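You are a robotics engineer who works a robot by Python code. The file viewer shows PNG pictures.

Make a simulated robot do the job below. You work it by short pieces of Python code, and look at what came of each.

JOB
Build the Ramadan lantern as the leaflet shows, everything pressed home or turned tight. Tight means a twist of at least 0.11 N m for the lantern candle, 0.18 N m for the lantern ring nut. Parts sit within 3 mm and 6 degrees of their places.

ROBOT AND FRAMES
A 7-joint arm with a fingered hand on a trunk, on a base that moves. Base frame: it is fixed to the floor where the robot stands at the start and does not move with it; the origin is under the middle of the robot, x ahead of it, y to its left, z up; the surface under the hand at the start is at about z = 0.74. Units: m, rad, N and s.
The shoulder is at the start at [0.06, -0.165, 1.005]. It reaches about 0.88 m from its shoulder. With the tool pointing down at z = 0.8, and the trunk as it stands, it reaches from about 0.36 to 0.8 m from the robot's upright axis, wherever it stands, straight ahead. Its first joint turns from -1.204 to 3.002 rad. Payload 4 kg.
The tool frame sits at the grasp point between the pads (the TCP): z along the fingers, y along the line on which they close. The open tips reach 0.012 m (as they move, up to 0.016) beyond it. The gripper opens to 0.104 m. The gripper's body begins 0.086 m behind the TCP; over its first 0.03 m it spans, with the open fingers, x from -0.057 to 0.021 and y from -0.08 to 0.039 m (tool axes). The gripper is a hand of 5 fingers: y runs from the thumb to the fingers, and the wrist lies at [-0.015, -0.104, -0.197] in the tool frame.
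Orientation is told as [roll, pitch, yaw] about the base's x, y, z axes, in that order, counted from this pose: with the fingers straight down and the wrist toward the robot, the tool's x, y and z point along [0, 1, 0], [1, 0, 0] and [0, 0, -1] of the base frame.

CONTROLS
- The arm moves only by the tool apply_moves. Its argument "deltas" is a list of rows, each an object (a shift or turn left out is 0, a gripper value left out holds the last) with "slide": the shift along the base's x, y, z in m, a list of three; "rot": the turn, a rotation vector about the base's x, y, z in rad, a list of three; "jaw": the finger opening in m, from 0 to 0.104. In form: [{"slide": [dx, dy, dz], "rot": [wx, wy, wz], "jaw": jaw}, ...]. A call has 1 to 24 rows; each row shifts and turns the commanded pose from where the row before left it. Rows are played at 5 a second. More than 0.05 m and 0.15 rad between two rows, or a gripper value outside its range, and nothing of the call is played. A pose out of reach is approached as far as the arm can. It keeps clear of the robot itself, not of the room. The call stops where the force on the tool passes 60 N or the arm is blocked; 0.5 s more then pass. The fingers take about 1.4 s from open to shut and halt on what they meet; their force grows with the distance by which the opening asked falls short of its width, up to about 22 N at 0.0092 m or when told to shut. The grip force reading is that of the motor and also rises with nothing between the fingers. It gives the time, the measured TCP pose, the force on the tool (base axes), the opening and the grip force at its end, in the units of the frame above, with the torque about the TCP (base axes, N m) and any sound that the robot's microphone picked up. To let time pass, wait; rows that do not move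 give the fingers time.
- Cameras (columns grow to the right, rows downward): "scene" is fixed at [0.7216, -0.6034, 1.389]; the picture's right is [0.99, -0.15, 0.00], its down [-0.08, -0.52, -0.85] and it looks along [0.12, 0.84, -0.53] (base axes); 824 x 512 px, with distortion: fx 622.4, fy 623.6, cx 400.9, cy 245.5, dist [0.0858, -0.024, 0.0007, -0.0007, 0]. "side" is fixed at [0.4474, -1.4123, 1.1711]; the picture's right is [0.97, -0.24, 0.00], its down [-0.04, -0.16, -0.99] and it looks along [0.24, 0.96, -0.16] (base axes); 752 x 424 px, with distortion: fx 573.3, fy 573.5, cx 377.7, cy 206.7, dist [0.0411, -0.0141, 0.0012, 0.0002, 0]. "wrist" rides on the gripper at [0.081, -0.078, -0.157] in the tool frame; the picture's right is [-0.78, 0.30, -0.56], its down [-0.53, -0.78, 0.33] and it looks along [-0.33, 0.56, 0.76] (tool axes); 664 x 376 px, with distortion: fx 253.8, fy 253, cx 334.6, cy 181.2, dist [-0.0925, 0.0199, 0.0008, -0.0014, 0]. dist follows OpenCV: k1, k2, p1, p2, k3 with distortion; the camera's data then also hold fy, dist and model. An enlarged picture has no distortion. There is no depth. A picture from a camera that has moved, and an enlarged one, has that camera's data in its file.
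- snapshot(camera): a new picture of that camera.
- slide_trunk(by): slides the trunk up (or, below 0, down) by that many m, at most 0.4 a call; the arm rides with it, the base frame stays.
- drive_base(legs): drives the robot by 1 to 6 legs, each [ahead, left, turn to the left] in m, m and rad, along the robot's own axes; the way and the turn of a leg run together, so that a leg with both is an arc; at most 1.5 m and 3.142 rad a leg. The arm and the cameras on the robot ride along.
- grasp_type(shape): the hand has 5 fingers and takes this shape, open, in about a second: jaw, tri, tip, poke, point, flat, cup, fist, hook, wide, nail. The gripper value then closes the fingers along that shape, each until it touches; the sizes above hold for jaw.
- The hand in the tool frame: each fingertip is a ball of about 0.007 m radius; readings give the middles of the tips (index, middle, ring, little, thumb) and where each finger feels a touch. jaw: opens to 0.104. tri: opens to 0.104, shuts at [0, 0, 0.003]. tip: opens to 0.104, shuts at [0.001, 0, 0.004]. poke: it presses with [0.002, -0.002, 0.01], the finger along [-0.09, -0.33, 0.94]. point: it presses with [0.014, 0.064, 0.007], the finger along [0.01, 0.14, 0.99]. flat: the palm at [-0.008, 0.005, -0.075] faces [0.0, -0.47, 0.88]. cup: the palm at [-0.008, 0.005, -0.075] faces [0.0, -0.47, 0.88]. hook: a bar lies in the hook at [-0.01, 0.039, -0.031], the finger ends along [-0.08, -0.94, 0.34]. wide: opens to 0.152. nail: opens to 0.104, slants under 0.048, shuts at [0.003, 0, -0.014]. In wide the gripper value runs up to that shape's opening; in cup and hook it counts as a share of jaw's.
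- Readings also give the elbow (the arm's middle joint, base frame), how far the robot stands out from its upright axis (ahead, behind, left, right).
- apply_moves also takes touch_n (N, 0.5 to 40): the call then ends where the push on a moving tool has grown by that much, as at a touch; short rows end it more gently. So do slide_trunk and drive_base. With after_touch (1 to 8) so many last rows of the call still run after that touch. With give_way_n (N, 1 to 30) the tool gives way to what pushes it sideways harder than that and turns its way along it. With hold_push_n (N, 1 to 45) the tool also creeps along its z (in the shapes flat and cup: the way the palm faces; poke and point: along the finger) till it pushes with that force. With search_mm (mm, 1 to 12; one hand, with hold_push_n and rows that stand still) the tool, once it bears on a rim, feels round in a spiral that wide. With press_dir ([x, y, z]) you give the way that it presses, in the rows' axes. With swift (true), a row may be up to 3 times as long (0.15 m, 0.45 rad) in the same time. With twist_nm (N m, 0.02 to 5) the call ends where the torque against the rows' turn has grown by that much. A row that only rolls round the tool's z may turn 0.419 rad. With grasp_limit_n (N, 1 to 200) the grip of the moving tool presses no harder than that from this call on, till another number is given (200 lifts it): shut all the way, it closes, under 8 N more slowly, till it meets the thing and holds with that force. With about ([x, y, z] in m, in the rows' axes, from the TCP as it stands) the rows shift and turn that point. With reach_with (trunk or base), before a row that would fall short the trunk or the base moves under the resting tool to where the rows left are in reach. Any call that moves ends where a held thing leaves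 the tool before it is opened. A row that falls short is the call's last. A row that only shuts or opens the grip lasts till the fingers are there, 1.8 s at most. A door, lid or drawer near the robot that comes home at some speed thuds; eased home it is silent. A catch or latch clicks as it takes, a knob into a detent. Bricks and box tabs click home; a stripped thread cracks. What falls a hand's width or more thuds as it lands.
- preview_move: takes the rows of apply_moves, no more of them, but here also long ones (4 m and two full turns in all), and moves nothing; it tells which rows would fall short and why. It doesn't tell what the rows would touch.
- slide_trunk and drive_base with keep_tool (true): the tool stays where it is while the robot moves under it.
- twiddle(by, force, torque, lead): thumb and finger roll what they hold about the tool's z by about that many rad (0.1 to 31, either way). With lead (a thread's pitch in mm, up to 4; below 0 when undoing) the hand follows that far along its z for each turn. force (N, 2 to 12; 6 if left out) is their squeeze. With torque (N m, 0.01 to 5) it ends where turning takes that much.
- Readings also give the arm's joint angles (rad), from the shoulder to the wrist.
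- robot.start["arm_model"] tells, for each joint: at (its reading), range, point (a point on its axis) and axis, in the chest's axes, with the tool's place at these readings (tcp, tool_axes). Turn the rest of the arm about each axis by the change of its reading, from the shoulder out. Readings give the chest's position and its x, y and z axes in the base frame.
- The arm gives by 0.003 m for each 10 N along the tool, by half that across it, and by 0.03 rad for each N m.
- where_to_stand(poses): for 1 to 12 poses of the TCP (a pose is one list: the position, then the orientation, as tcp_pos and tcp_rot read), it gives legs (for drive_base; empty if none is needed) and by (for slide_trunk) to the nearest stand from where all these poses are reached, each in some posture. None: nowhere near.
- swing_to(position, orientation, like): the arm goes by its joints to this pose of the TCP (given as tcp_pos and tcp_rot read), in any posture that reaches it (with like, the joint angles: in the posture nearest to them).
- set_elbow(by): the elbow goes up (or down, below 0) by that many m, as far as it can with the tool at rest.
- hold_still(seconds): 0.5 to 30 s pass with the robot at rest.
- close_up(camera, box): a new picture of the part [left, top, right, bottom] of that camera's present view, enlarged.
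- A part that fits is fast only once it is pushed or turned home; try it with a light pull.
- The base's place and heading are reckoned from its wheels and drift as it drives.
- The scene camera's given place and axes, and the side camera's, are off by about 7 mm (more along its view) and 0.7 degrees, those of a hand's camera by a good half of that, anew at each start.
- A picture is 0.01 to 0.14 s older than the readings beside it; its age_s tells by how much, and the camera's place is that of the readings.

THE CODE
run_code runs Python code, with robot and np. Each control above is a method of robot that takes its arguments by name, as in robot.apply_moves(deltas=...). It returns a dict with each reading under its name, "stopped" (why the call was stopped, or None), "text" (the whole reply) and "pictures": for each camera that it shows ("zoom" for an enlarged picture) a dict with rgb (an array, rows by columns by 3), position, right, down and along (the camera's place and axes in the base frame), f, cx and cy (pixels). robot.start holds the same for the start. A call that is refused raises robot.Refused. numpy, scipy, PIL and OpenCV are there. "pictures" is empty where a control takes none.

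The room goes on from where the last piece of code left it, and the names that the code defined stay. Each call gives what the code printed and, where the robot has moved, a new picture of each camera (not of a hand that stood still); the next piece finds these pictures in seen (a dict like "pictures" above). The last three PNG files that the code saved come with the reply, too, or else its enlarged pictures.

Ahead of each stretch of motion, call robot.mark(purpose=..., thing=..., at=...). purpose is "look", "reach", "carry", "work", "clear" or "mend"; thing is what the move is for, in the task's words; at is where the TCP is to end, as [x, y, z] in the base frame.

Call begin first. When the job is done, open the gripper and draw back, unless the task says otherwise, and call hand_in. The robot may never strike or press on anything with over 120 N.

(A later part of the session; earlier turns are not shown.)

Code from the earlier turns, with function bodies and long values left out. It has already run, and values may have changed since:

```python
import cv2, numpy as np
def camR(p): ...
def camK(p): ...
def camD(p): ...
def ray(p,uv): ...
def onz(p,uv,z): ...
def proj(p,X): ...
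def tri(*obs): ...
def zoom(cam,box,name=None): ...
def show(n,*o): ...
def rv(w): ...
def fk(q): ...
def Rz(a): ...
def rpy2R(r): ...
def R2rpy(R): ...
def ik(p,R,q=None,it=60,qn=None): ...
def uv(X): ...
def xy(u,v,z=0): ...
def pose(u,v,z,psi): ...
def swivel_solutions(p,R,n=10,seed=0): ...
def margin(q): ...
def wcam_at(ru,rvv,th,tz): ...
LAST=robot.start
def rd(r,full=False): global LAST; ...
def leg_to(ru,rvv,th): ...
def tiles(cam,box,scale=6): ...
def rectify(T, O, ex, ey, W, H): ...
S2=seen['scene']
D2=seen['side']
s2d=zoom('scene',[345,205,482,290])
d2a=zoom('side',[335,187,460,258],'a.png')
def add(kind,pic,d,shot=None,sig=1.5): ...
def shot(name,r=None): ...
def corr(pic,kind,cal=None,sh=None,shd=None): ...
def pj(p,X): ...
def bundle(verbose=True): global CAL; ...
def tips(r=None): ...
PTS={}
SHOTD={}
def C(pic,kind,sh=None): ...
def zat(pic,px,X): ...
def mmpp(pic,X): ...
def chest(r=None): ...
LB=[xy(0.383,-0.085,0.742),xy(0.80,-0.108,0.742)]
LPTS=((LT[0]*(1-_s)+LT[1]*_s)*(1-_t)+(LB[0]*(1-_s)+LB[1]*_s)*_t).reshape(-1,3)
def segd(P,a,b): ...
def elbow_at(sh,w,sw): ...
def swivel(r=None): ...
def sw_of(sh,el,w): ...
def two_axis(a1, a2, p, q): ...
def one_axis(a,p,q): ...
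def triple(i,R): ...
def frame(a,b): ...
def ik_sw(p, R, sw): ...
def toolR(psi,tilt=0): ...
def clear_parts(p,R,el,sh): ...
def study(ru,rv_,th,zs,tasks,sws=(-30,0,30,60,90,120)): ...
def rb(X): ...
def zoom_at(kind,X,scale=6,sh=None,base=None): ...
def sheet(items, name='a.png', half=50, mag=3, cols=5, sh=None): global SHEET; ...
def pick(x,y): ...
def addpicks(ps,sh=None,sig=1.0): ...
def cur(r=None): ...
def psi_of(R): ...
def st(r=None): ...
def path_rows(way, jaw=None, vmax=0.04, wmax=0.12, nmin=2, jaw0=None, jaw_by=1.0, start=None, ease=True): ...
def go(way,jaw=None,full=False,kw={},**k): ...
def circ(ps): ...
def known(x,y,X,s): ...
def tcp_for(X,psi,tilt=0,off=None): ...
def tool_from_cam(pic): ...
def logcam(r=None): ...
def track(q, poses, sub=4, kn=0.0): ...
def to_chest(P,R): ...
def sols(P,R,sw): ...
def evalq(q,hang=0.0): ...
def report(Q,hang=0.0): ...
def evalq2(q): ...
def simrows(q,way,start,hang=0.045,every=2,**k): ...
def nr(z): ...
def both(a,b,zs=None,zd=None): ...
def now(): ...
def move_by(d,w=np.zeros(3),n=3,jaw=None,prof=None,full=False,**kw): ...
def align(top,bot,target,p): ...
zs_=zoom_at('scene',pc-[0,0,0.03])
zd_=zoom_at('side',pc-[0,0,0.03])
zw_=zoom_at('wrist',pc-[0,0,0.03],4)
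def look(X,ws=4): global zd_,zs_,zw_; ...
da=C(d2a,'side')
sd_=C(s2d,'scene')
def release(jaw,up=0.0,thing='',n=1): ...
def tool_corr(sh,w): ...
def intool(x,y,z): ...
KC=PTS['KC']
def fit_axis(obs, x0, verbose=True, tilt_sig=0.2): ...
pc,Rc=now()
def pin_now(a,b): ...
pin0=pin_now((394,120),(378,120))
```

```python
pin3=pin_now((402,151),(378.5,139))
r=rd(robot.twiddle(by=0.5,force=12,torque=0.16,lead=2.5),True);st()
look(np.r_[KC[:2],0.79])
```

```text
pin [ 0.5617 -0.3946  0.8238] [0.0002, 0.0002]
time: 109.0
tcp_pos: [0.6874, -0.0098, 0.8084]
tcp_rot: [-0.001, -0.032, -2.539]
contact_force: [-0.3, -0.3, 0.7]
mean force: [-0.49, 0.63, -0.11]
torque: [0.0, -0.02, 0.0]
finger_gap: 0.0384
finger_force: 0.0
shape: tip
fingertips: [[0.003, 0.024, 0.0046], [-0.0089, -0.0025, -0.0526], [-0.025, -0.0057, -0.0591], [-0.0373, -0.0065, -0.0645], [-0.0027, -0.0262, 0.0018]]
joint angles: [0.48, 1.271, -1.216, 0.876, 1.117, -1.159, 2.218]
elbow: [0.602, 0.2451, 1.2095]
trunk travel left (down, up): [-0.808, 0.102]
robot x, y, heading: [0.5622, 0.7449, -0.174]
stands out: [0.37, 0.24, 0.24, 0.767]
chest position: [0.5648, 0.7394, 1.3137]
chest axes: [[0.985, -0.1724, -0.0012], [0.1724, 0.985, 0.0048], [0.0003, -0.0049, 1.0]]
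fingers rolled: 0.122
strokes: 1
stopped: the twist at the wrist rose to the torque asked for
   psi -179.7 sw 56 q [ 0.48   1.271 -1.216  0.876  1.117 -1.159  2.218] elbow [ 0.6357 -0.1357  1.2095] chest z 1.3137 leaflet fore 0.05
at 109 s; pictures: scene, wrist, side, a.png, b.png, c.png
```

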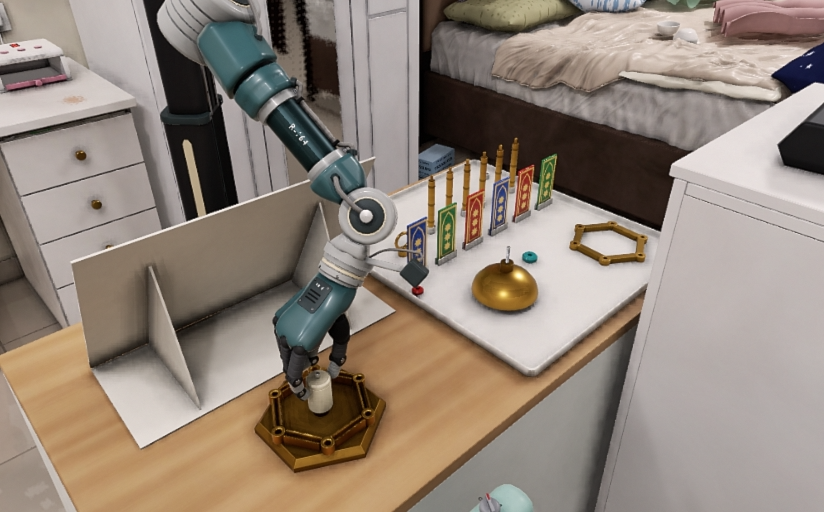

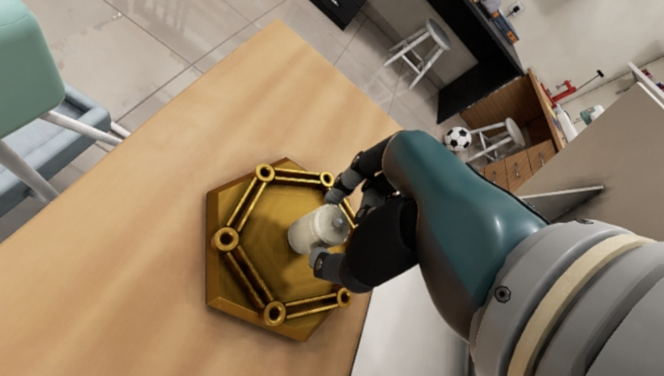

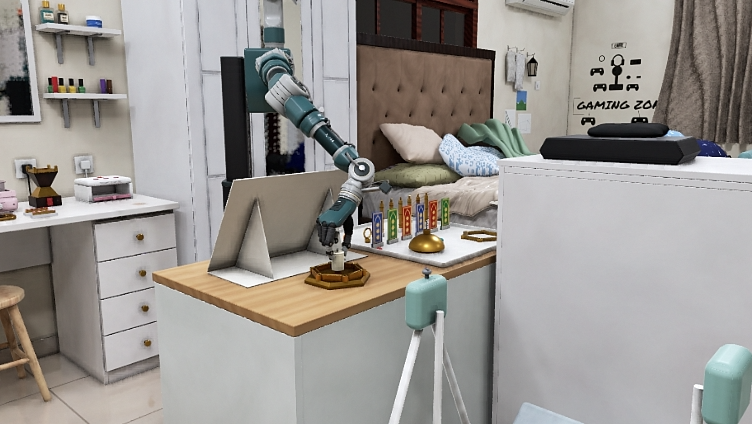

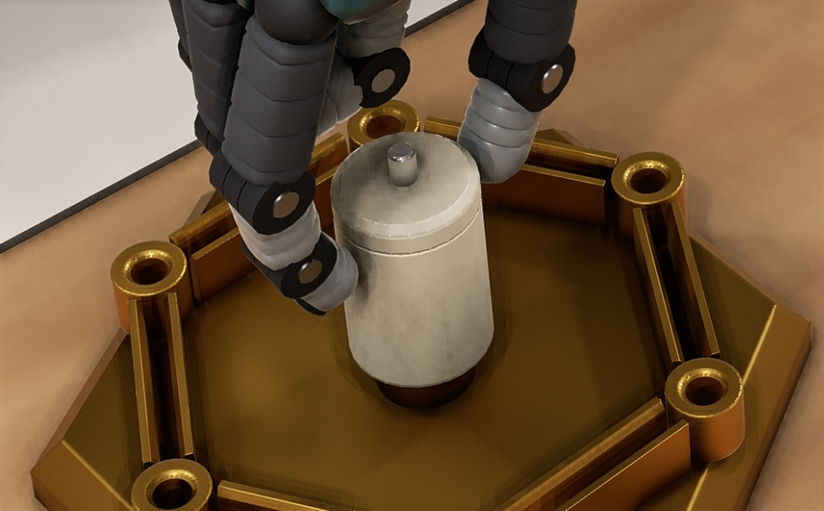

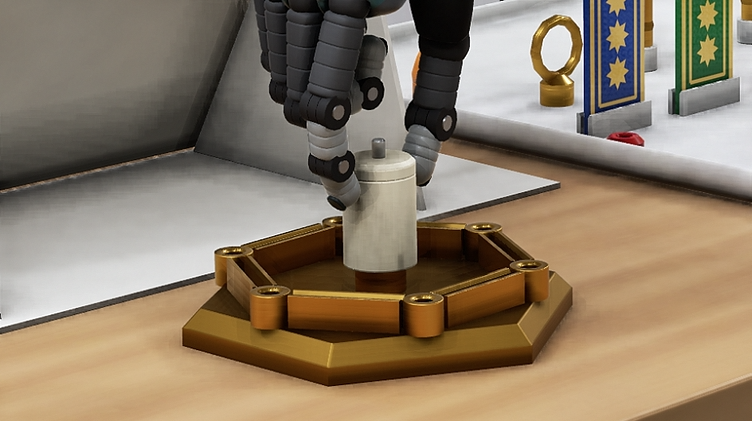

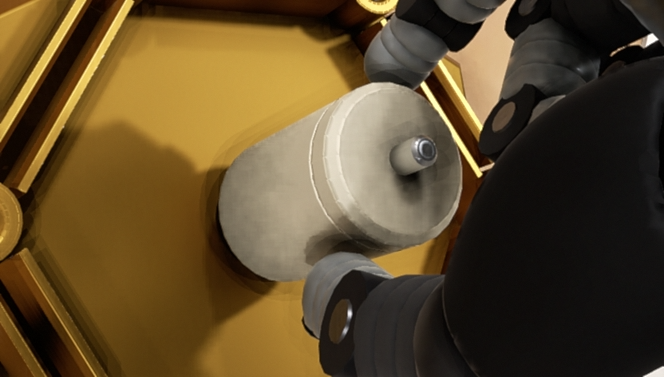

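```python
CPIN=pin3.copy();FL=PTS['flame'];Cp,Cr=chest();qn=np.array(LAST['joint angles']);p,R=cur()
way=[(p+[0,0,0.045],-180),(xy(0.72,-0.41,0.93),-160),(xy(0.90,-0.35,0.94),-125),(xy(0.925,-0.21,0.925),-95),(np.r_[FL[:2],0.83],-70)]
Q=simrows(qn,way,(p,R),0.01,every=1,vmax=0.045,wmax=0.14)
report(track(Q[-1],[to_chest(np.r_[FL[:2],0.761],toolR(-70))],10))
```

```text
[ 0.563 -0.394  0.831] low 0.821 psi -180 lean  2 sw  58 el [ 0.62 -0.13  1.23] fore 0.065 [ 0.49  1.32 -1.21  0.94  1.12 -1.2   2.22]
[ 0.573 -0.396  0.874] low 0.864 psi -179 lean  2 sw  60 el [ 0.61 -0.13  1.26] tool 0.088 [ 0.53  1.42 -1.19  1.09  1.12 -1.27  2.23]
[ 0.61  -0.402  0.899] low 0.889 psi -175 lean  2 sw  65 el [ 0.61 -0.13  1.27] tool 0.089 [ 0.58  1.44 -1.17  1.2   1.06 -1.35  2.23]
[ 0.652 -0.407  0.915] low 0.905 psi -169 lean  1 sw  70 el [ 0.61 -0.13  1.26] tool 0.092 [ 0.64  1.43 -1.14  1.29  0.99 -1.42  2.21]
[ 0.696 -0.411  0.926] low 0.916 psi -164 lean  1 sw  75 el [ 0.62 -0.14  1.26] tool 0.093 [ 0.69  1.4  -1.12  1.35  0.93 -1.48  2.18]
[ 0.741 -0.408  0.932] low 0.922 psi -157 lean  1 sw  79 el [ 0.63 -0.14  1.25] tool 0.088 [ 0.72  1.36 -1.12  1.43  0.87 -1.52  2.15]
[ 0.785 -0.402  0.935] low 0.925 psi -150 lean  1 sw  82 el [ 0.64 -0.15  1.24] tool 0.080 [ 0.75  1.32 -1.12  1.5   0.81 -1.55  2.11]
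[ 0.83  -0.391  0.938] low 0.928 psi -142 lean  1 sw  85 el [ 0.65 -0.15  1.24] tool 0.073 [ 0.78  1.28 -1.12  1.57  0.76 -1.56  2.07]
[ 0.869 -0.375  0.939] low 0.929 psi -134 lean  1 sw  87 el [ 0.66 -0.16  1.23] tool 0.073 [ 0.79  1.25 -1.13  1.64  0.71 -1.57  2.03]
[ 0.898 -0.352  0.94 ] low 0.930 psi -126 lean  1 sw  88 el [ 0.66 -0.16  1.23] tool 0.073 [ 0.79  1.24 -1.15  1.74  0.67 -1.56  2.  ]
[ 0.915 -0.319  0.939] low 0.929 psi -118 lean  1 sw  87 el [ 0.65 -0.15  1.23] tool 0.067 [ 0.77  1.26 -1.18  1.88  0.62 -1.55  1.99]
[ 0.924 -0.278  0.936] low 0.926 psi -109 lean  1 sw  85 el [ 0.64 -0.15  1.23] tool 0.062 [ 0.74  1.29 -1.21  2.02  0.56 -1.53  2.  ]
[ 0.927 -0.237  0.93 ] low 0.920 psi -101 lean  0 sw  83 el [ 0.63 -0.14  1.24] tool 0.061 [ 0.69  1.32 -1.25  2.15  0.48 -1.49  2.  ]
[ 0.924 -0.204  0.923] low 0.913 psi  -93 lean  0 sw  80 el [ 0.62 -0.14  1.24] tool 0.059 [ 0.64  1.36 -1.3   2.24  0.38 -1.43  1.98]
[ 0.914 -0.173  0.902] low 0.892 psi  -85 lean  0 sw  75 el [ 0.61 -0.13  1.25] tool 0.052 [ 0.57  1.39 -1.37  2.29  0.23 -1.34  1.98]
[ 0.899 -0.145  0.87 ] low 0.860 psi  -78 lean  0 sw  67 el [ 0.61 -0.13  1.24] tool 0.040 [ 0.47  1.4  -1.45  2.28  0.03 -1.23  2.01]
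[ 0.884 -0.127  0.842] low 0.832 psi  -72 lean  0 sw  59 el [ 0.6  -0.12  1.24] tool 0.028 [ 0.41  1.39 -1.51  2.24 -0.12 -1.15  2.05]
[ 0.877 -0.119  0.83 ] low 0.820 psi  -70 lean  0 sw  55 el [ 0.6  -0.12  1.24] tool 0.022 [ 0.38  1.38 -1.53  2.22 -0.19 -1.12  2.06]
[ 0.877 -0.119  0.83 ] low 0.820 psi  -70 lean  0 sw  55 el [ 0.6  -0.12  1.24] tool 0.022 [ 0.38  1.38 -1.53  2.22 -0.19 -1.12  2.06]
[ 0.877 -0.119  0.761] low 0.761 psi  -70 lean  0 sw  53 el [ 0.62 -0.12  1.19] tool 0.009 [ 0.33  1.23 -1.56  2.   -0.28 -1.06  2.14]
at 109 s; pictures: none, as the robot has not moved
```

```python
def boxd(P,lo,hi): return np.linalg.norm(np.maximum(np.maximum(np.array(lo)-P,P-np.array(hi)),0),axis=1).min()
def hand_clear(P,R,pts):
    X=(pts-P)@R
    return min(boxd(X,[-0.058,-0.015,-0.086],[0.0,0.045,-0.022]),boxd(X,[-0.015,-0.055,-0.086],[0.024,0.045,-0.0]),boxd(X,[-0.057,-0.08,-0.129],[0.024,0.039,-0.086]))
print('leaflet bottom corner by hand camera earlier / fixed',uv(LB[1]),uv(tri((C(S2,'scene'),(374,158)),(C(D2,'side'),(357,168)))[0]))
for psi in(-120,-90,-70,-50,-30,-10):
    P=np.r_[FL[:2],0.761];print(psi,[round(hand_clear(P+[0,0,h],toolR(psi),LPTS),3) for h in(0,0.05,0.1)])
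way=[(p+[0,0,0.045],-180),(xy(0.72,-0.41,0.93),-160),(xy(0.91,-0.35,0.94),-120),(xy(0.93,-0.20,0.925),-75),(np.r_[FL[:2],0.83],-40)]
Q=simrows(qn,way,(p,R),0.01,every=2,vmax=0.045,wmax=0.14)
print([round(hand_clear(*evalq(q)[:2],LPTS),3) for q in Q])
```

```text
leaflet bottom corner by hand camera earlier / fixed [ 0.8   -0.108  0.742] [ 0.7912 -0.2537  1.0035]
-120 [np.float64(0.008), np.float64(0.027), np.float64(0.048)]
-90 [np.float64(0.021), np.float64(0.022), np.float64(0.031)]
-70 [np.float64(0.02), np.float64(0.03), np.float64(0.041)]
-50 [np.float64(0.025), np.float64(0.028), np.float64(0.044)]
-30 [np.float64(0.023), np.float64(0.038), np.float64(0.045)]
-10 [np.float64(0.003), np.float64(0.027), np.float64(0.05)]
[ 0.563 -0.394  0.83 ] low 0.820 psi -180 lean  2 sw  58 el [ 0.62 -0.13  1.22] fore 0.065 [ 0.49  1.32 -1.21  0.93  1.12 -1.2   2.22]
[ 0.607 -0.401  0.897] low 0.887 psi -175 lean  2 sw  64 el [ 0.61 -0.13  1.26] tool 0.089 [ 0.58  1.44 -1.17  1.19  1.06 -1.35  2.23]
[ 0.689 -0.41   0.925] low 0.915 psi -165 lean  1 sw  74 el [ 0.62 -0.14  1.26] tool 0.093 [ 0.68  1.4  -1.12  1.35  0.94 -1.47  2.19]
[ 0.776 -0.403  0.934] low 0.924 psi -151 lean  1 sw  81 el [ 0.64 -0.15  1.25] tool 0.082 [ 0.74  1.33 -1.12  1.49  0.82 -1.54  2.12]
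[ 0.858 -0.383  0.939] low 0.929 psi -135 lean  1 sw  86 el [ 0.66 -0.16  1.23] tool 0.075 [ 0.79  1.26 -1.13  1.62  0.72 -1.56  2.03]
[ 0.911 -0.349  0.94 ] low 0.930 psi -119 lean  1 sw  88 el [ 0.66 -0.16  1.23] tool 0.081 [ 0.8   1.24 -1.16  1.77  0.64 -1.52  1.94]
[ 0.931 -0.296  0.938] low 0.928 psi -104 lean  1 sw  85 el [ 0.64 -0.15  1.24] tool 0.073 [ 0.75  1.3  -1.21  1.98  0.56 -1.44  1.88]
[ 0.936 -0.239  0.932] low 0.922 psi  -88 lean  1 sw  80 el [ 0.62 -0.14  1.25] tool 0.070 [ 0.69  1.38 -1.26  2.16  0.44 -1.32  1.82]
[ 0.928 -0.194  0.923] low 0.913 psi  -73 lean  0 sw  73 el [ 0.6  -0.13  1.27] tool 0.064 [ 0.62  1.47 -1.33  2.28  0.28 -1.14  1.75]
[ 0.91  -0.156  0.889] low 0.879 psi  -57 lean  0 sw  61 el [ 0.59 -0.12  1.28] tool 0.051 [ 0.51  1.52 -1.43  2.28  0.02 -0.9   1.72]
[ 0.884 -0.124  0.84 ] low 0.830 psi  -43 lean  0 sw  47 el [ 0.59 -0.12  1.27] tool 0.029 [ 0.4   1.51 -1.52  2.18 -0.32 -0.68  1.79]
[ 0.877 -0.119  0.83 ] low 0.820 psi  -40 lean  0 sw  44 el [ 0.59 -0.12  1.27] tool 0.023 [ 0.38  1.5  -1.54  2.15 -0.4  -0.64  1.82]
[np.float64(0.105), np.float64(0.094), np.float64(0.092), np.float64(0.089), np.float64(0.084), np.float64(0.075), np.float64(0.069), np.float64(0.075), np.float64(0.085), np.float64(0.091), np.float64(0.093), np.float64(0.09), np.float64(0.087), np.float64(0.085), np.float64(0.083), np.float64(0.08), np.float64(0.076), np.float64(0.07), np.float64(0.062), np.float64(0.051), np.float64(0.04), np.float64(0.034)]
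at 109 s; pictures: none, as the robot has not moved
```

```python
robot.mark(purpose='reach',thing='flame',at=[float(FL[0]),float(FL[1]),0.761])
way=[(p+[0,0,0.045],-180),(xy(0.72,-0.41,0.93),-160),(xy(0.91,-0.35,0.94),-122),(xy(0.93,-0.20,0.925),-82),(np.r_[FL[:2],0.815],-55)]
rows,poses=path_rows(way,vmax=0.045,wmax=0.14)
for i,x in enumerate(rows): x['jaw']=0.046 if i<4 else 0.032
rows=[{'jaw':0.046}]+rows;print(len(rows))
r=rd(robot.apply_moves(deltas=rows));st();w=logcam();shot('w9')
RN=tri((sd_,(345,297)),(da,(198,318)))[0];print('ring nut',uv(RN))
sheet([('flame','wrist',FL),('flame','scene',FL),('nut','wrist',RN),('P1','wrist',PTS['P1'])],half=150,mag=1,cols=4)
```

```text
21
t 114.5 uvz [ 0.8797 -0.1187  0.8157] rpy [0.005, 0.001, -0.366] F [-0.3, -0.9, -0.2] T [-0.03, 0.01, 0.0] gap 0.0306 0.1 stop: None
   psi -55.2 sw 48 q [ 0.295  1.417 -1.473  2.155 -0.321 -0.88   1.948] elbow [ 0.5986 -0.1155  1.2441] chest z 1.3105 leaflet hand 0.077
ring nut [ 0.9032 -0.1934  0.7548]
at 115 s; pictures: scene, wrist, side, a.png
```

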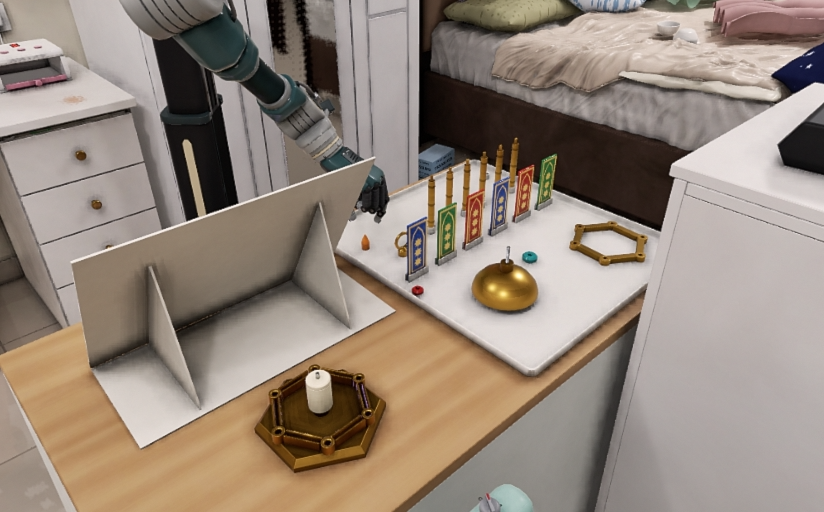

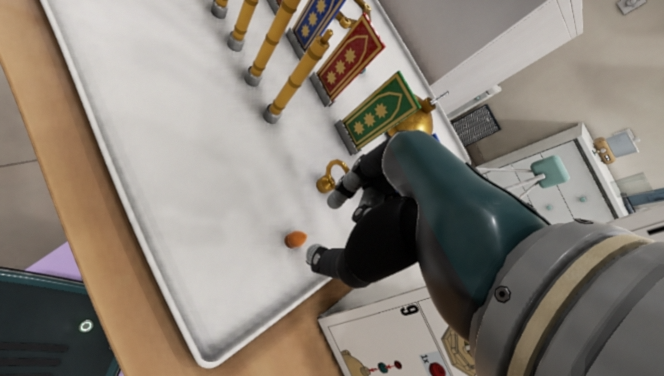

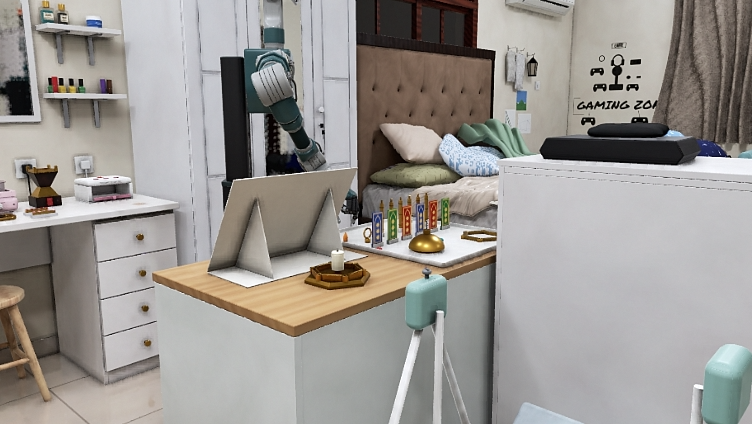

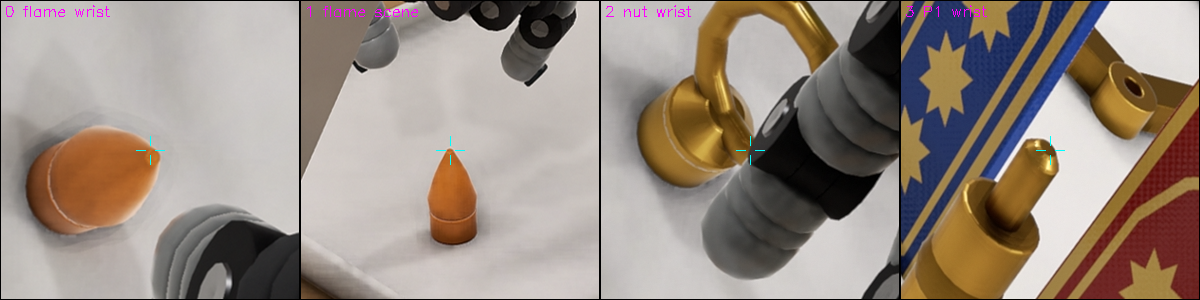

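```python
ft=intool(157,154,0.7778);print('flame tip in tool',ft)
addpicks([(157,154),(1045,146)],'w9')
lab,kind,zz,px=pick(688,138);add('wrist',zz,{'nut':px},'w9',2);add('scene',s2d,{'nut':(345,295)},None,3);add('side',d2a,{'nut':(198,318)},None,2)
import re
src=None
def bundle2():
    bundle(False);print({n:uv(PTS[n]) for n in('flame','nut','P1','KC')},{k:(v*1000).round(1) for k,v in SHOTD.items()})
bundle2()
pc,Rc=tool_from_cam(w)
d=Rc@(ft+[0,0,0.0198]-np.array([0.0005,-0.001,0.003]));print(uv(d))
r=move_by(d,n=3);st();w=logcam();pc,Rc=tool_from_cam(w)
sheet([('flame','wrist',PTS['flame']),('flame','scene',PTS['flame']-[0,0,0.015]),('flame','side',PTS['flame']-[0,0,0.015])],half=100,mag=2,cols=3)
```

```text
flame tip in tool [-0.0017 -0.0009  0.0381]
{'flame': array([ 0.8766, -0.1193,  0.7784]), 'nut': array([ 0.9113, -0.1851,  0.75  ]), 'P1': array([ 1.0084, -0.1655,  0.8725]), 'KC': array([ 0.5628, -0.3938,  0.7804])} {'w2': array([ 0.1,  0.2,  0.1,  0.3, -1.2,  0.5]), 'w3': array([-0.1,  0.1,  0.2, -0.3, -0.4,  0.5]), 'w4': array([ 0.3,  0.4, -0.3,  1.3,  0.2, -1.1]), 'w5': array([-0.5, -0.1,  0.2,  0. , -0.1, -0. ]), 'w6': array([-0.3,  0.2,  0.2,  0.3,  0.3, -0. ]), 'w7': array([-0.1, -1.1, -0.3, -0.1,  0.1,  0.3]), 'w9': array([ 0.1, -0.1, -0.1, -0.1,  0. , -0.1])}
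[-0.0017 -0.0012 -0.0549]
t 115.6 uvz [ 0.8763 -0.1188  0.7572] rpy [0.007, 0.001, -0.366] F [-0.1, 0.2, 2.6] T [0.02, 0.02, 0.01] gap 0.0306 0.0 stop: None
   psi -55.2 sw 46 q [ 0.297  1.276 -1.543  1.957 -0.426 -0.845  2.047] elbow [ 0.6161 -0.1117  1.2009] chest z 1.316 leaflet hand 0.049
at 116 s; pictures: scene, wrist, side, a.png
```

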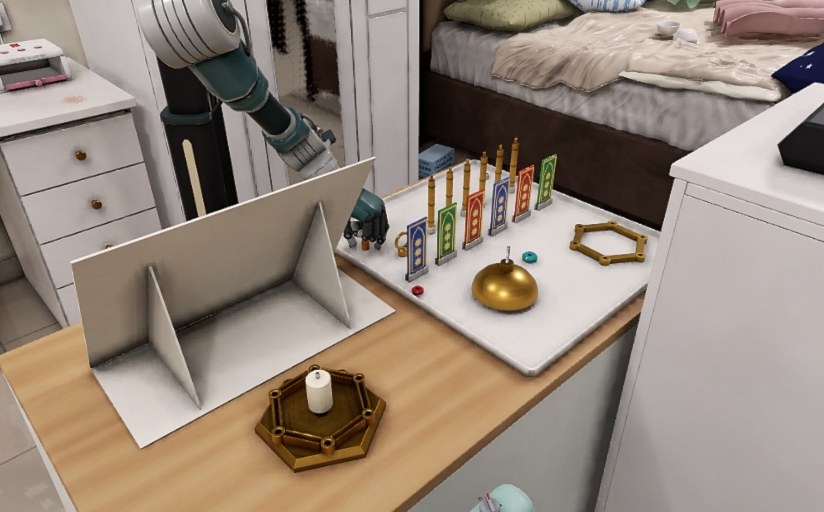

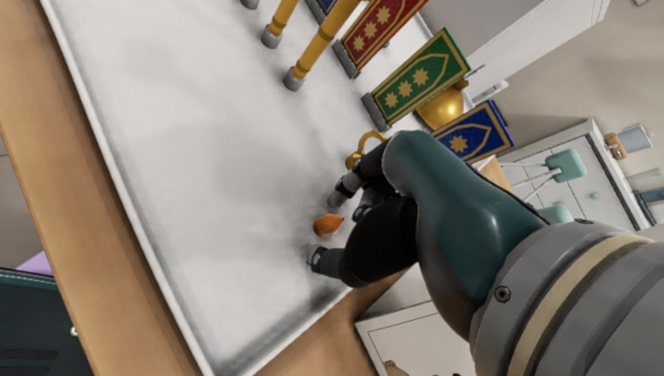

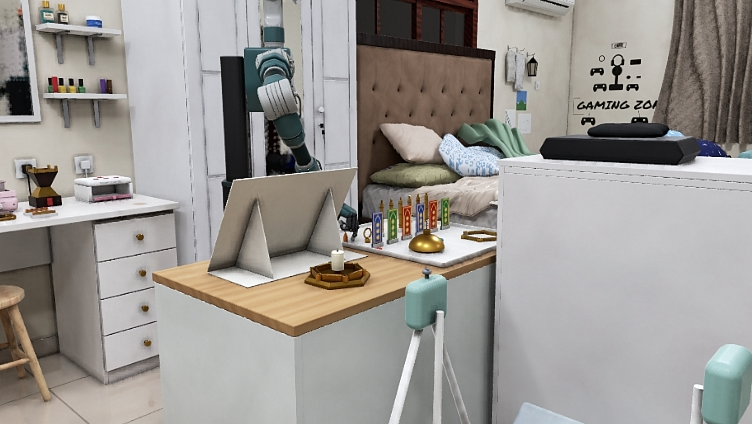

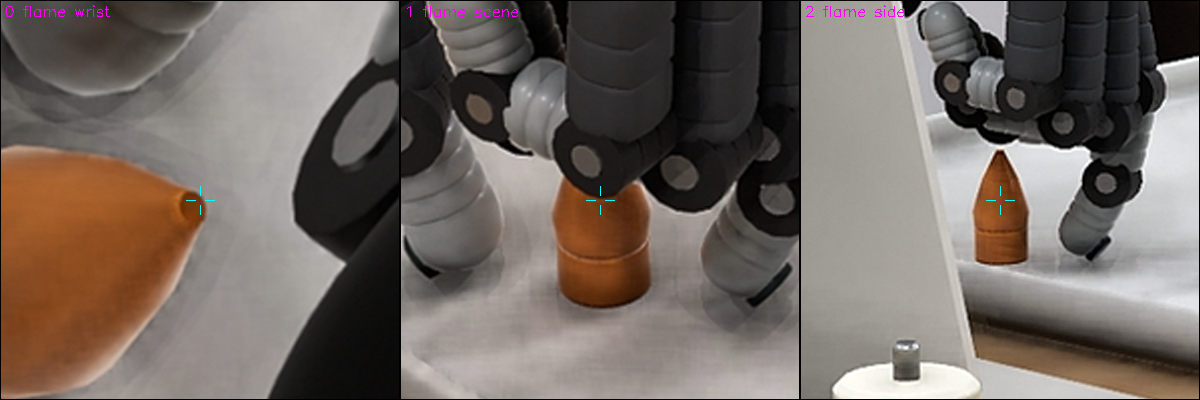

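```python
ft=intool(193,207,0.7784);print('flame tip in tool',ft)
d=Rc@np.r_[ft[0]-0.0005,ft[1]+0.001,0]+[0,0,0.0045]
r=rd(robot.apply_moves(deltas=[{'slide':d.tolist(),'jaw':0.024},{'jaw':0.02}]));w=logcam();pc,Rc=tool_from_cam(w);print(uv(pc))
sheet([('flame','wrist',PTS['flame']),('flame','scene',PTS['flame']-[0,0,0.015]),('flame','side',PTS['flame']-[0,0,0.015])],half=100,mag=2,cols=3)
```

```text
flame tip in tool [ 0.001  -0.0008 -0.0208]
t 116.8 uvz [ 0.8785 -0.1192  0.7622] rpy [0.005, 0.001, -0.366] F [-0.9, 0.3, 0.3] T [0.01, 0.0, -0.02] gap 0.0185 3.5 stop: None
[ 0.8782 -0.1195  0.7627]
at 117 s; pictures: scene, wrist, side, a.png
```

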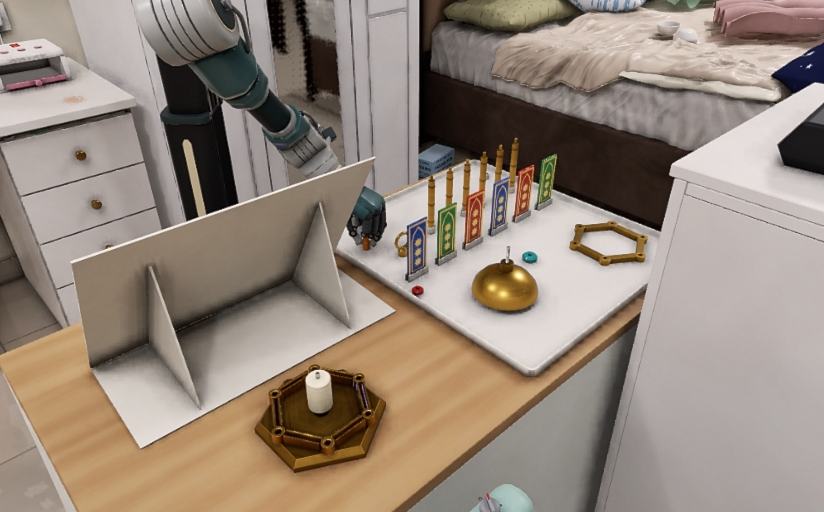

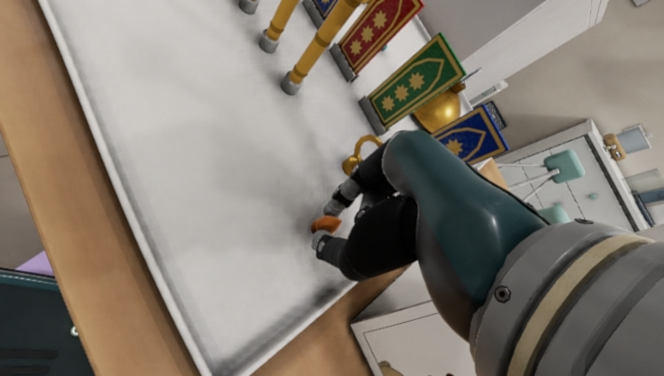

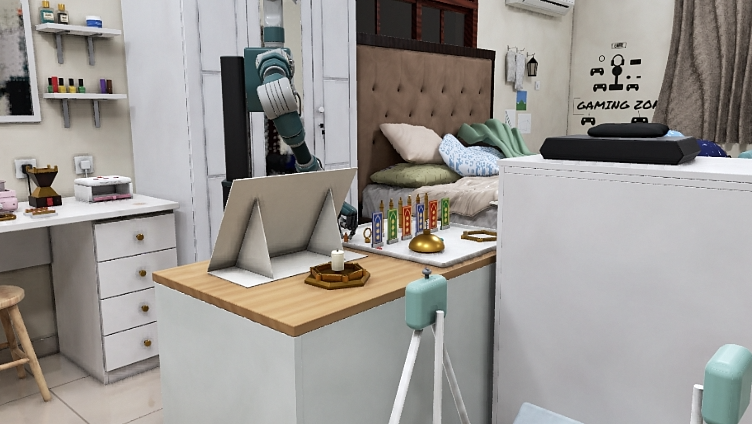

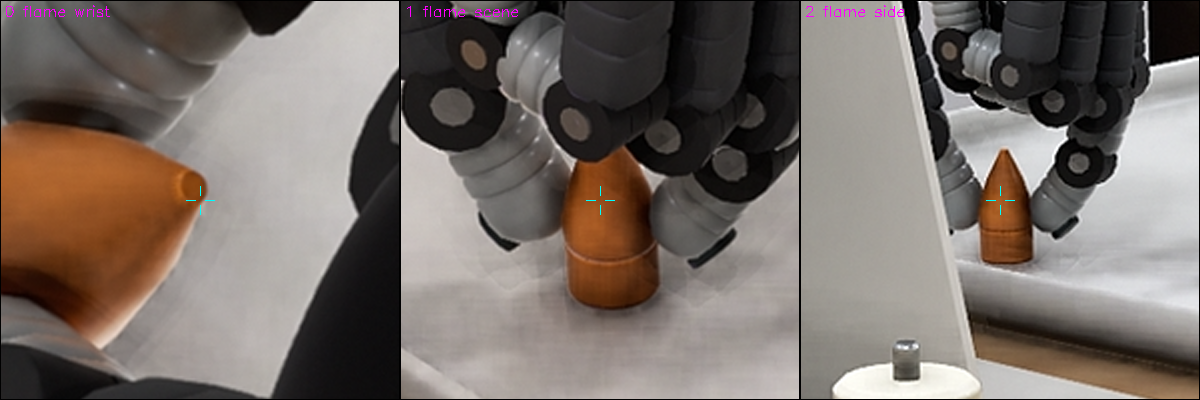

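```python
r=rd(robot.apply_moves(deltas=[{'jaw':0.0}],grasp_limit_n=14));print(r['fingertips'][0],r['fingertips'][4],r.get('touch'))
assert r['finger_gap']>0.008
p,R=cur();Cp,Cr=chest()
robot.mark(purpose='carry',thing='flame',at=[float(CPIN[0]),float(CPIN[1]),0.833])
way=[(p+xy(0.004,0,0.06),-55),(xy(0.93,-0.20,0.925),-82),(xy(0.91,-0.35,0.94),-122),(xy(0.72,-0.41,0.93),-160),(np.r_[CPIN[:2],0.858],-180)]
r=go(way,vmax=0.045,wmax=0.14);w=logcam();pc,Rc=tool_from_cam(w)
look(pc-[0,0,0.02],6)
```

```text
t 117.7 uvz [ 0.8786 -0.1191  0.7623] rpy [0.005, 0.001, -0.366] F [0.0, -0.3, -0.5] T [0.02, 0.02, 0.0] gap 0.0173 13.8 stop: None
[0.0024, 0.0132, 0.0031] [-0.0002, -0.0125, 0.0018] [[0.0008, 0.0085, 0.0028], None, None, None, [0.0007, -0.0081, 0.0028]]
t 123.0 uvz [ 0.5578 -0.3929  0.8585] rpy [-0.007, -0.003, -2.541] F [0.1, -0.5, -0.6] T [0.01, -0.03, -0.03] gap 0.0123 6.3 stop: None
   psi -179.8 sw 57 q [ 0.419  1.412 -1.11   1.04   1.152 -1.22   2.206] elbow [ 0.6089 -0.1258  1.253 ] chest z 1.3138 leaflet wrist 0.086
   miss mm [-3.9  1.8  0.5]
at 123 s; pictures: scene, wrist, side, a.png, b.png, c.png
```

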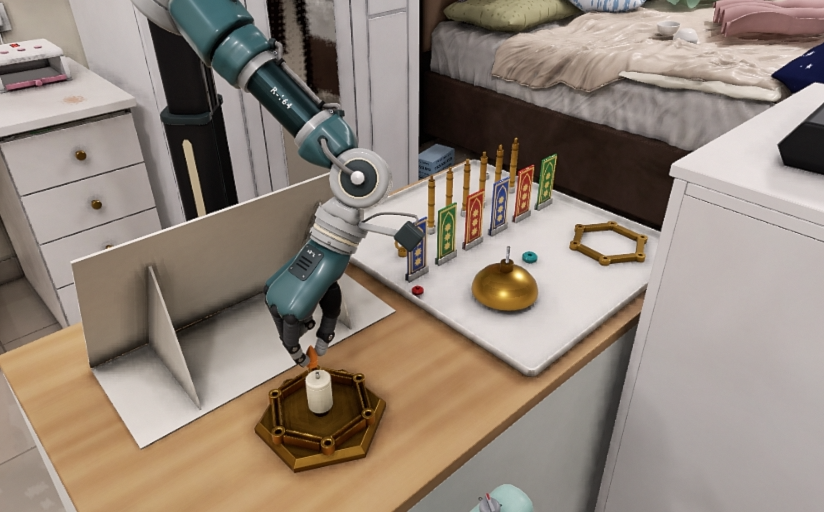

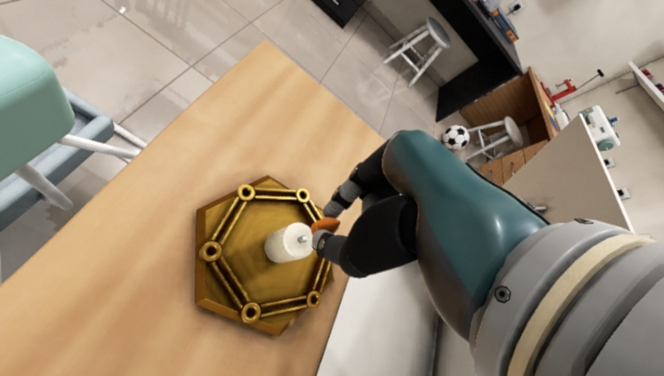

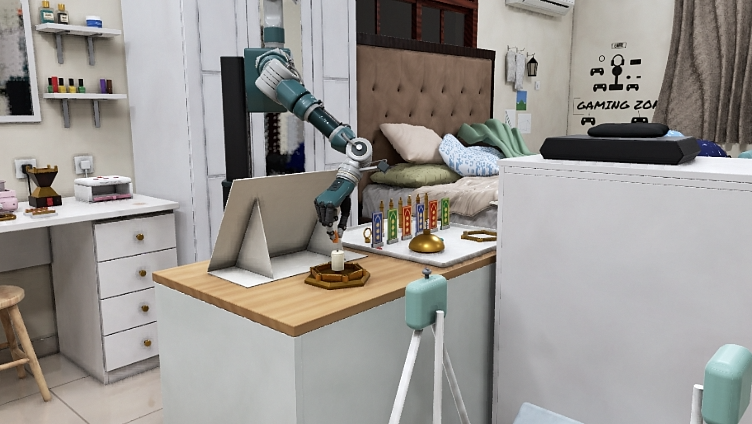

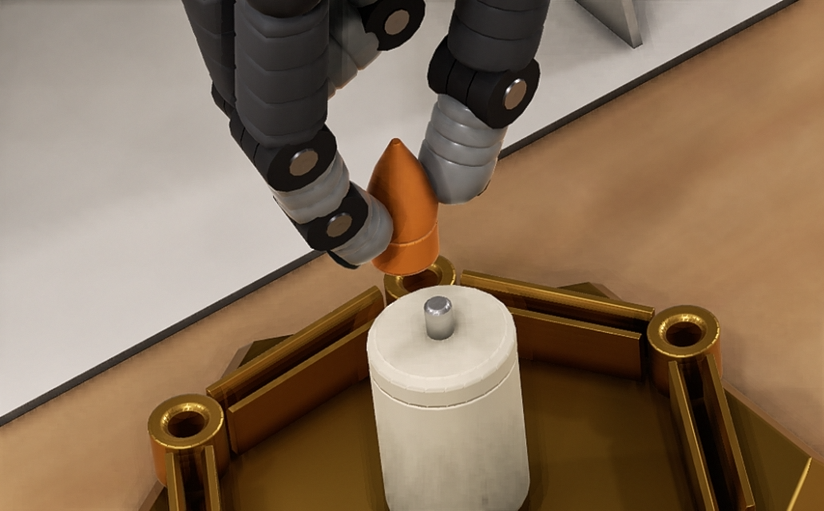

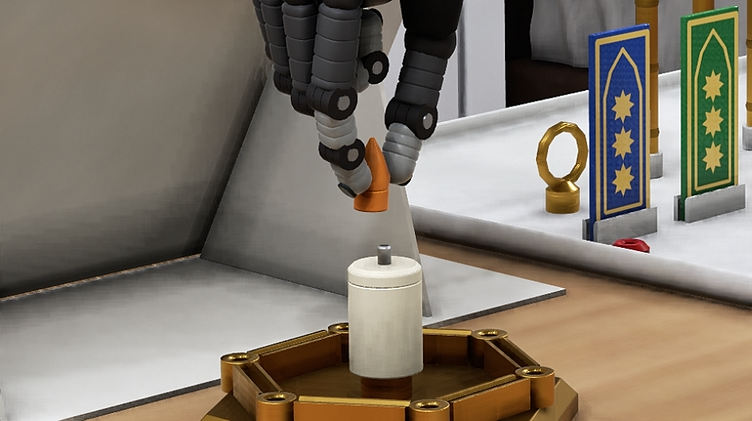

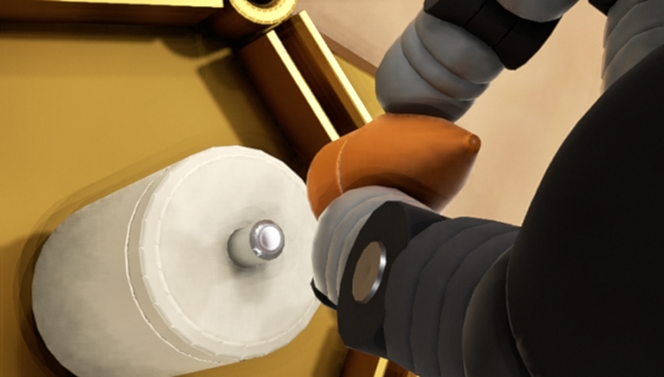

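```python
print(LAST['text'])
s_,d_=C(zs_,'scene'),C(zd_,'side');w_=C(zw_,'wrist')
fb,fa=fit_axis([(s_,'pt',0.032,0,[(395,141)]),(s_,'rim',0,0.007,[(382,270),(405,276),(430,268)]),(s_,'side',0,0.007,[(439,245),(373,257)]),
 (d_,'pt',0.032,0,[(373,138.5)]),(d_,'rim',0,0.007,[(359,210.5),(371,212),(383,210.5)]),(d_,'side',0,0.007,[(354.5,203),(388,200)])],pc-[0,0,0.016])
CPIN=pin_now((438,305),(384,246))
print('in tool',Rc.T@(fb-pc),Rc.T@fa)
p_,R_=tool_from_cam(zw_)
b2,a2=fit_axis([(w_,'pt',0.032,0,[(474,142)]),(w_,'rim',0,0.007,[(306,182),(311,160),(322,148),(311,208)]),(w_,'rim',0.0092,0.007,[(338,165),(341,188),(346,140)])],pc-[0,0,0.016]);print(R_.T@(b2-p_),R_.T@a2,'pin by wrist',uv(onz(w_,(268,238),CPIN[2])))
```

```text
time: 123.0
tcp_pos: [0.6822, -0.0114, 0.8585]
tcp_rot: [-0.007, -0.003, -2.541]
contact_force: [0.1, -0.5, -0.6]
torque: [0.01, -0.03, -0.03]
finger_gap: 0.0123
finger_force: 6.3
shape: tip
fingertips: [[0.0007, 0.0114, 0.004], [-0.0085, -0.0025, -0.0587], [-0.0245, -0.0036, -0.0666], [-0.0366, -0.0063, -0.07], [-0.0002, -0.013, 0.0029]]
touch: [[-0.0016, 0.0074, 0.0048], -, -, -, [-0.0011, -0.0075, 0.0038]]
joint angles: [0.419, 1.412, -1.11, 1.04, 1.152, -1.22, 2.206]
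elbow: [0.5743, 0.2382, 1.253]
joints allow a turn about the tool's z of: [0.524, -1.396]
trunk travel left (down, up): [-0.808, 0.102]
robot x, y, heading: [0.5623, 0.7448, -0.174]
stands out: [0.365, 0.24, 0.24, 0.768]
chest position: [0.5656, 0.7395, 1.3138]
chest axes: [[0.9851, -0.1722, -0.001], [0.1722, 0.9851, 0.0048], [0.0002, -0.0049, 1.0]]
base [ 0.5568 -0.3926  0.8409] axis [-0.0163 -0.0551  0.9983] rms mm 0.36
pin [ 0.562  -0.3944  0.8234] [0.0002, 0.0002]
in tool [-0.0016  0.0012  0.0184] [ 0.0493  0.0223 -0.9985]
base [ 0.5561 -0.3911  0.837 ] axis [ 0.0205 -0.012   0.9997] rms mm 0.07
[-0.0031  0.002   0.0223] [ 0.0061 -0.0144 -0.9999] pin by wrist [ 0.5633 -0.3943  0.8234]
at 123 s; pictures: none, as the robot has not moved
```

```python
def tie(w_,px,X):
    o,d=ray(w_,px);e=(X-o)-d*((X-o)@d);q=dict(w_);q['position']=o+e;print('tie mm',(e*1000).round(1));return q
wt=tie(w_,(268,238),CPIN)
fb,fa=fit_axis([(s_,'pt',0.032,0,[(395,141)]),(s_,'rim',0,0.007,[(382,270),(405,276),(430,268)]),(s_,'side',0,0.007,[(439,245),(373,257)]),
 (d_,'pt',0.032,0,[(373,138.5)]),(d_,'rim',0,0.007,[(359,210.5),(371,212),(383,210.5)]),(d_,'side',0,0.007,[(354.5,203),(388,200)]),
 (wt,'pt',0.032,0,[(474,142)]),(wt,'rim',0,0.007,[(306,182),(311,160),(322,148),(311,208)])],pc-[0,0,0.016])
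fb_t=Rc.T@(fb-pc);fa_t=Rc.T@fa;print(fb_t,fa_t)
d,wv=align(fb+fa*0.03,fb,np.r_[CPIN[:2],0.8275],pc);print(uv(d),wv)
r=move_by(d,wv,3);pc,Rc=now();print('pred',uv(pc+Rc@fb_t))
look(pc-[0,0,0.02],6)
```

```text
tie mm [-0.8 -0.9  0.3]
base [ 0.5567 -0.3926  0.8406] axis [ 0.0123 -0.0277  0.9995] rms mm 0.34
[-0.0015  0.0013  0.0186] [ 0.0218 -0.0062 -0.9997]
[ 0.005  -0.0013 -0.0131] [-0.016  -0.0257  0.    ]
t 124.0 uvz [ 0.5643 -0.396   0.8462] rpy [0.023, 0.011, -2.542] F [-0.1, -0.3, -0.1] T [-0.01, 0.0, -0.02] gap 0.0123 6.8 stop: None
pred [ 0.5617 -0.3951  0.8277]
at 124 s; pictures: scene, wrist, side, a.png, b.png, c.png
```

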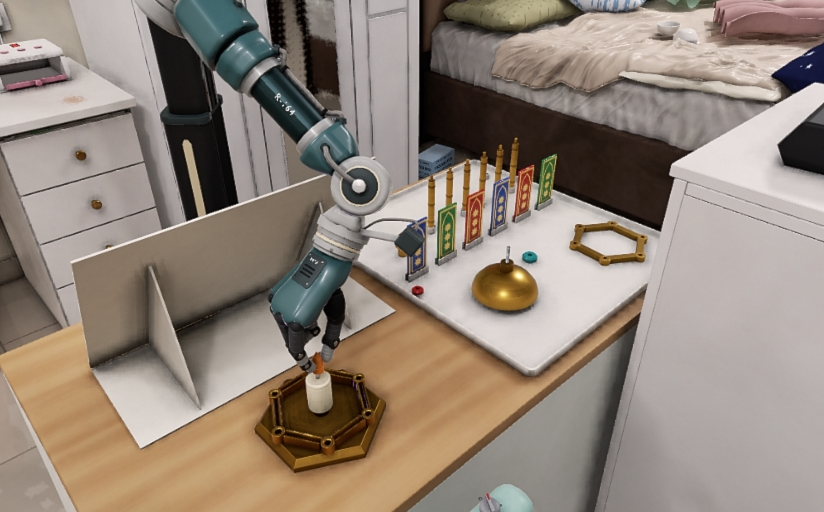

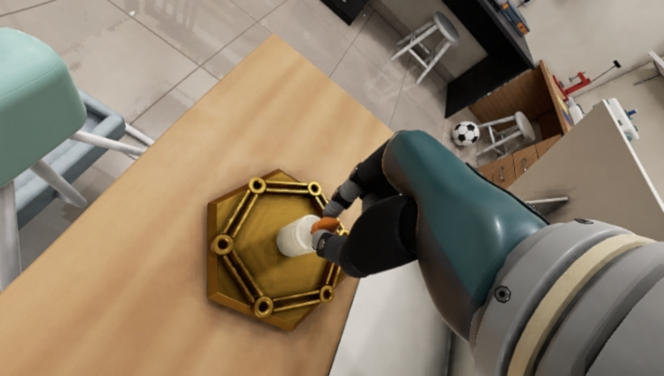

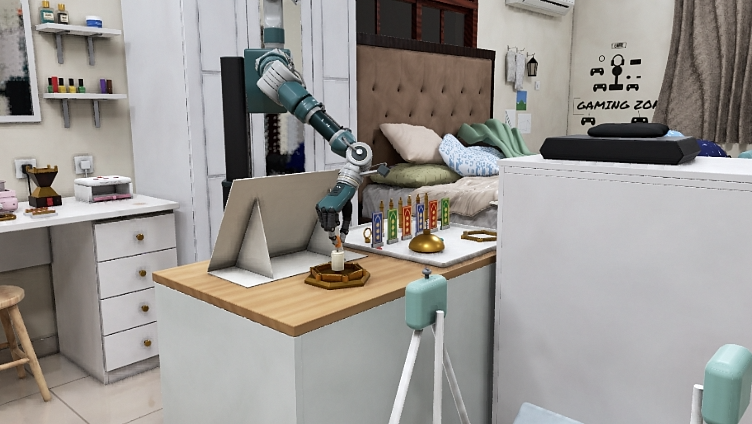

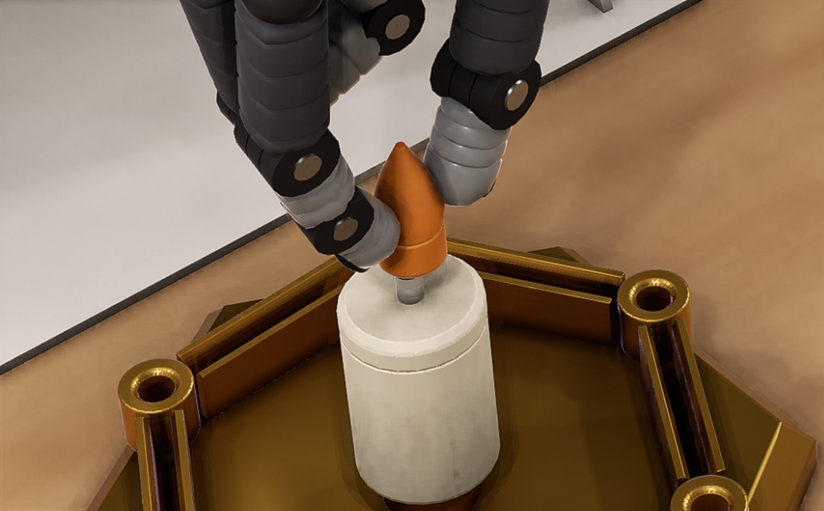

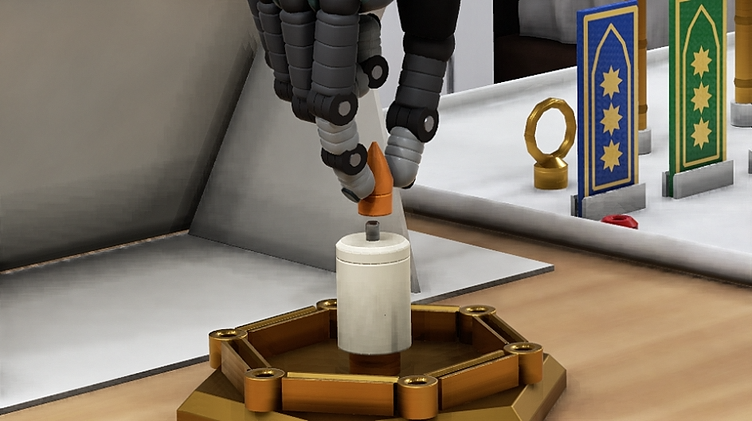

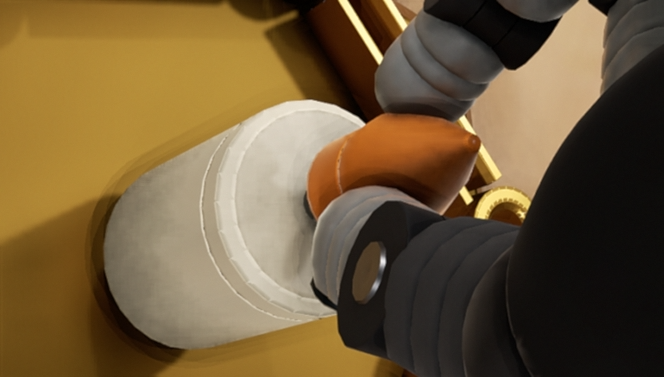

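```python
s_,d_=C(zs_,'scene'),C(zd_,'side')
fb,fa=fit_axis([(s_,'pt',0.032,0,[(401,144)]),(s_,'rim',0,0.007,[(390,273),(412,278.5),(438,270)]),(s_,'side',0,0.007,[(447,245),(380,260)]),
 (d_,'pt',0.032,0,[(375,142.5)]),(d_,'rim',0,0.007,[(363,214.5),(375,216),(387,214.5)]),(d_,'side',0,0.007,[(358.5,207),(392,204)])],pc-[0,0,0.016],tilt_sig=0.02)
d=CPIN-fb;d[2]=0;print(uv(d))
robot.mark(purpose='work',thing='flame',at=[float(CPIN[0]),float(CPIN[1]),0.833])
rows=[{'slide':(d+[0,0,-0.001]).tolist()}]+[{'slide':[0,0,-0.003]}]*5
r=rd(robot.apply_moves(deltas=rows,touch_n=4),True);pc,Rc=now();print('pred',uv(pc+Rc@fb_t))
look(np.r_[CPIN[:2],0.826],6)
```

```text
base [ 0.5636 -0.3951  0.8267] axis [-0.0022 -0.0011  1.    ] rms mm 0.45
[-0.0016  0.0006  0.    ]
time: 125.9
tcp_pos: [0.6889, -0.0105, 0.8347]
tcp_rot: [0.024, 0.013, -2.544]
contact_force: [-1.0, 1.0, 1.6]
torque: [0.0, -0.01, 0.01]
finger_gap: 0.0131
finger_force: 10.2
shape: tip
fingertips: [[0.0009, 0.0122, 0.003], [-0.0085, -0.0025, -0.0587], [-0.0245, -0.0036, -0.0666], [-0.0366, -0.0063, -0.07], [-0.0003, -0.0112, 0.0032]]
touch: [[0.0002, 0.0084, 0.0048], -, -, -, [-0.0013, -0.0071, 0.0044]]
joint angles: [0.487, 1.368, -1.227, 0.99, 1.169, -1.147, 2.239]
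elbow: [0.5847, 0.2372, 1.2394]
joints allow a turn about the tool's z of: [0.524, -1.222]
trunk travel left (down, up): [-0.807, 0.103]
robot x, y, heading: [0.5622, 0.7449, -0.174]
stands out: [0.363, 0.24, 0.24, 0.765]
chest position: [0.5635, 0.7401, 1.3117]
chest axes: [[0.9851, -0.1723, -0.0007], [0.1723, 0.985, 0.0043], [0.0, -0.0044, 1.0]]
heard: snap
stopped in row 6: the force on the tool changed by as much as was asked; the commanded pose now lies on the row's line, as far along as the tool got
pred [ 0.5617 -0.3952  0.8159]
at 126 s; pictures: scene, wrist, side, a.png, b.png, c.png
```

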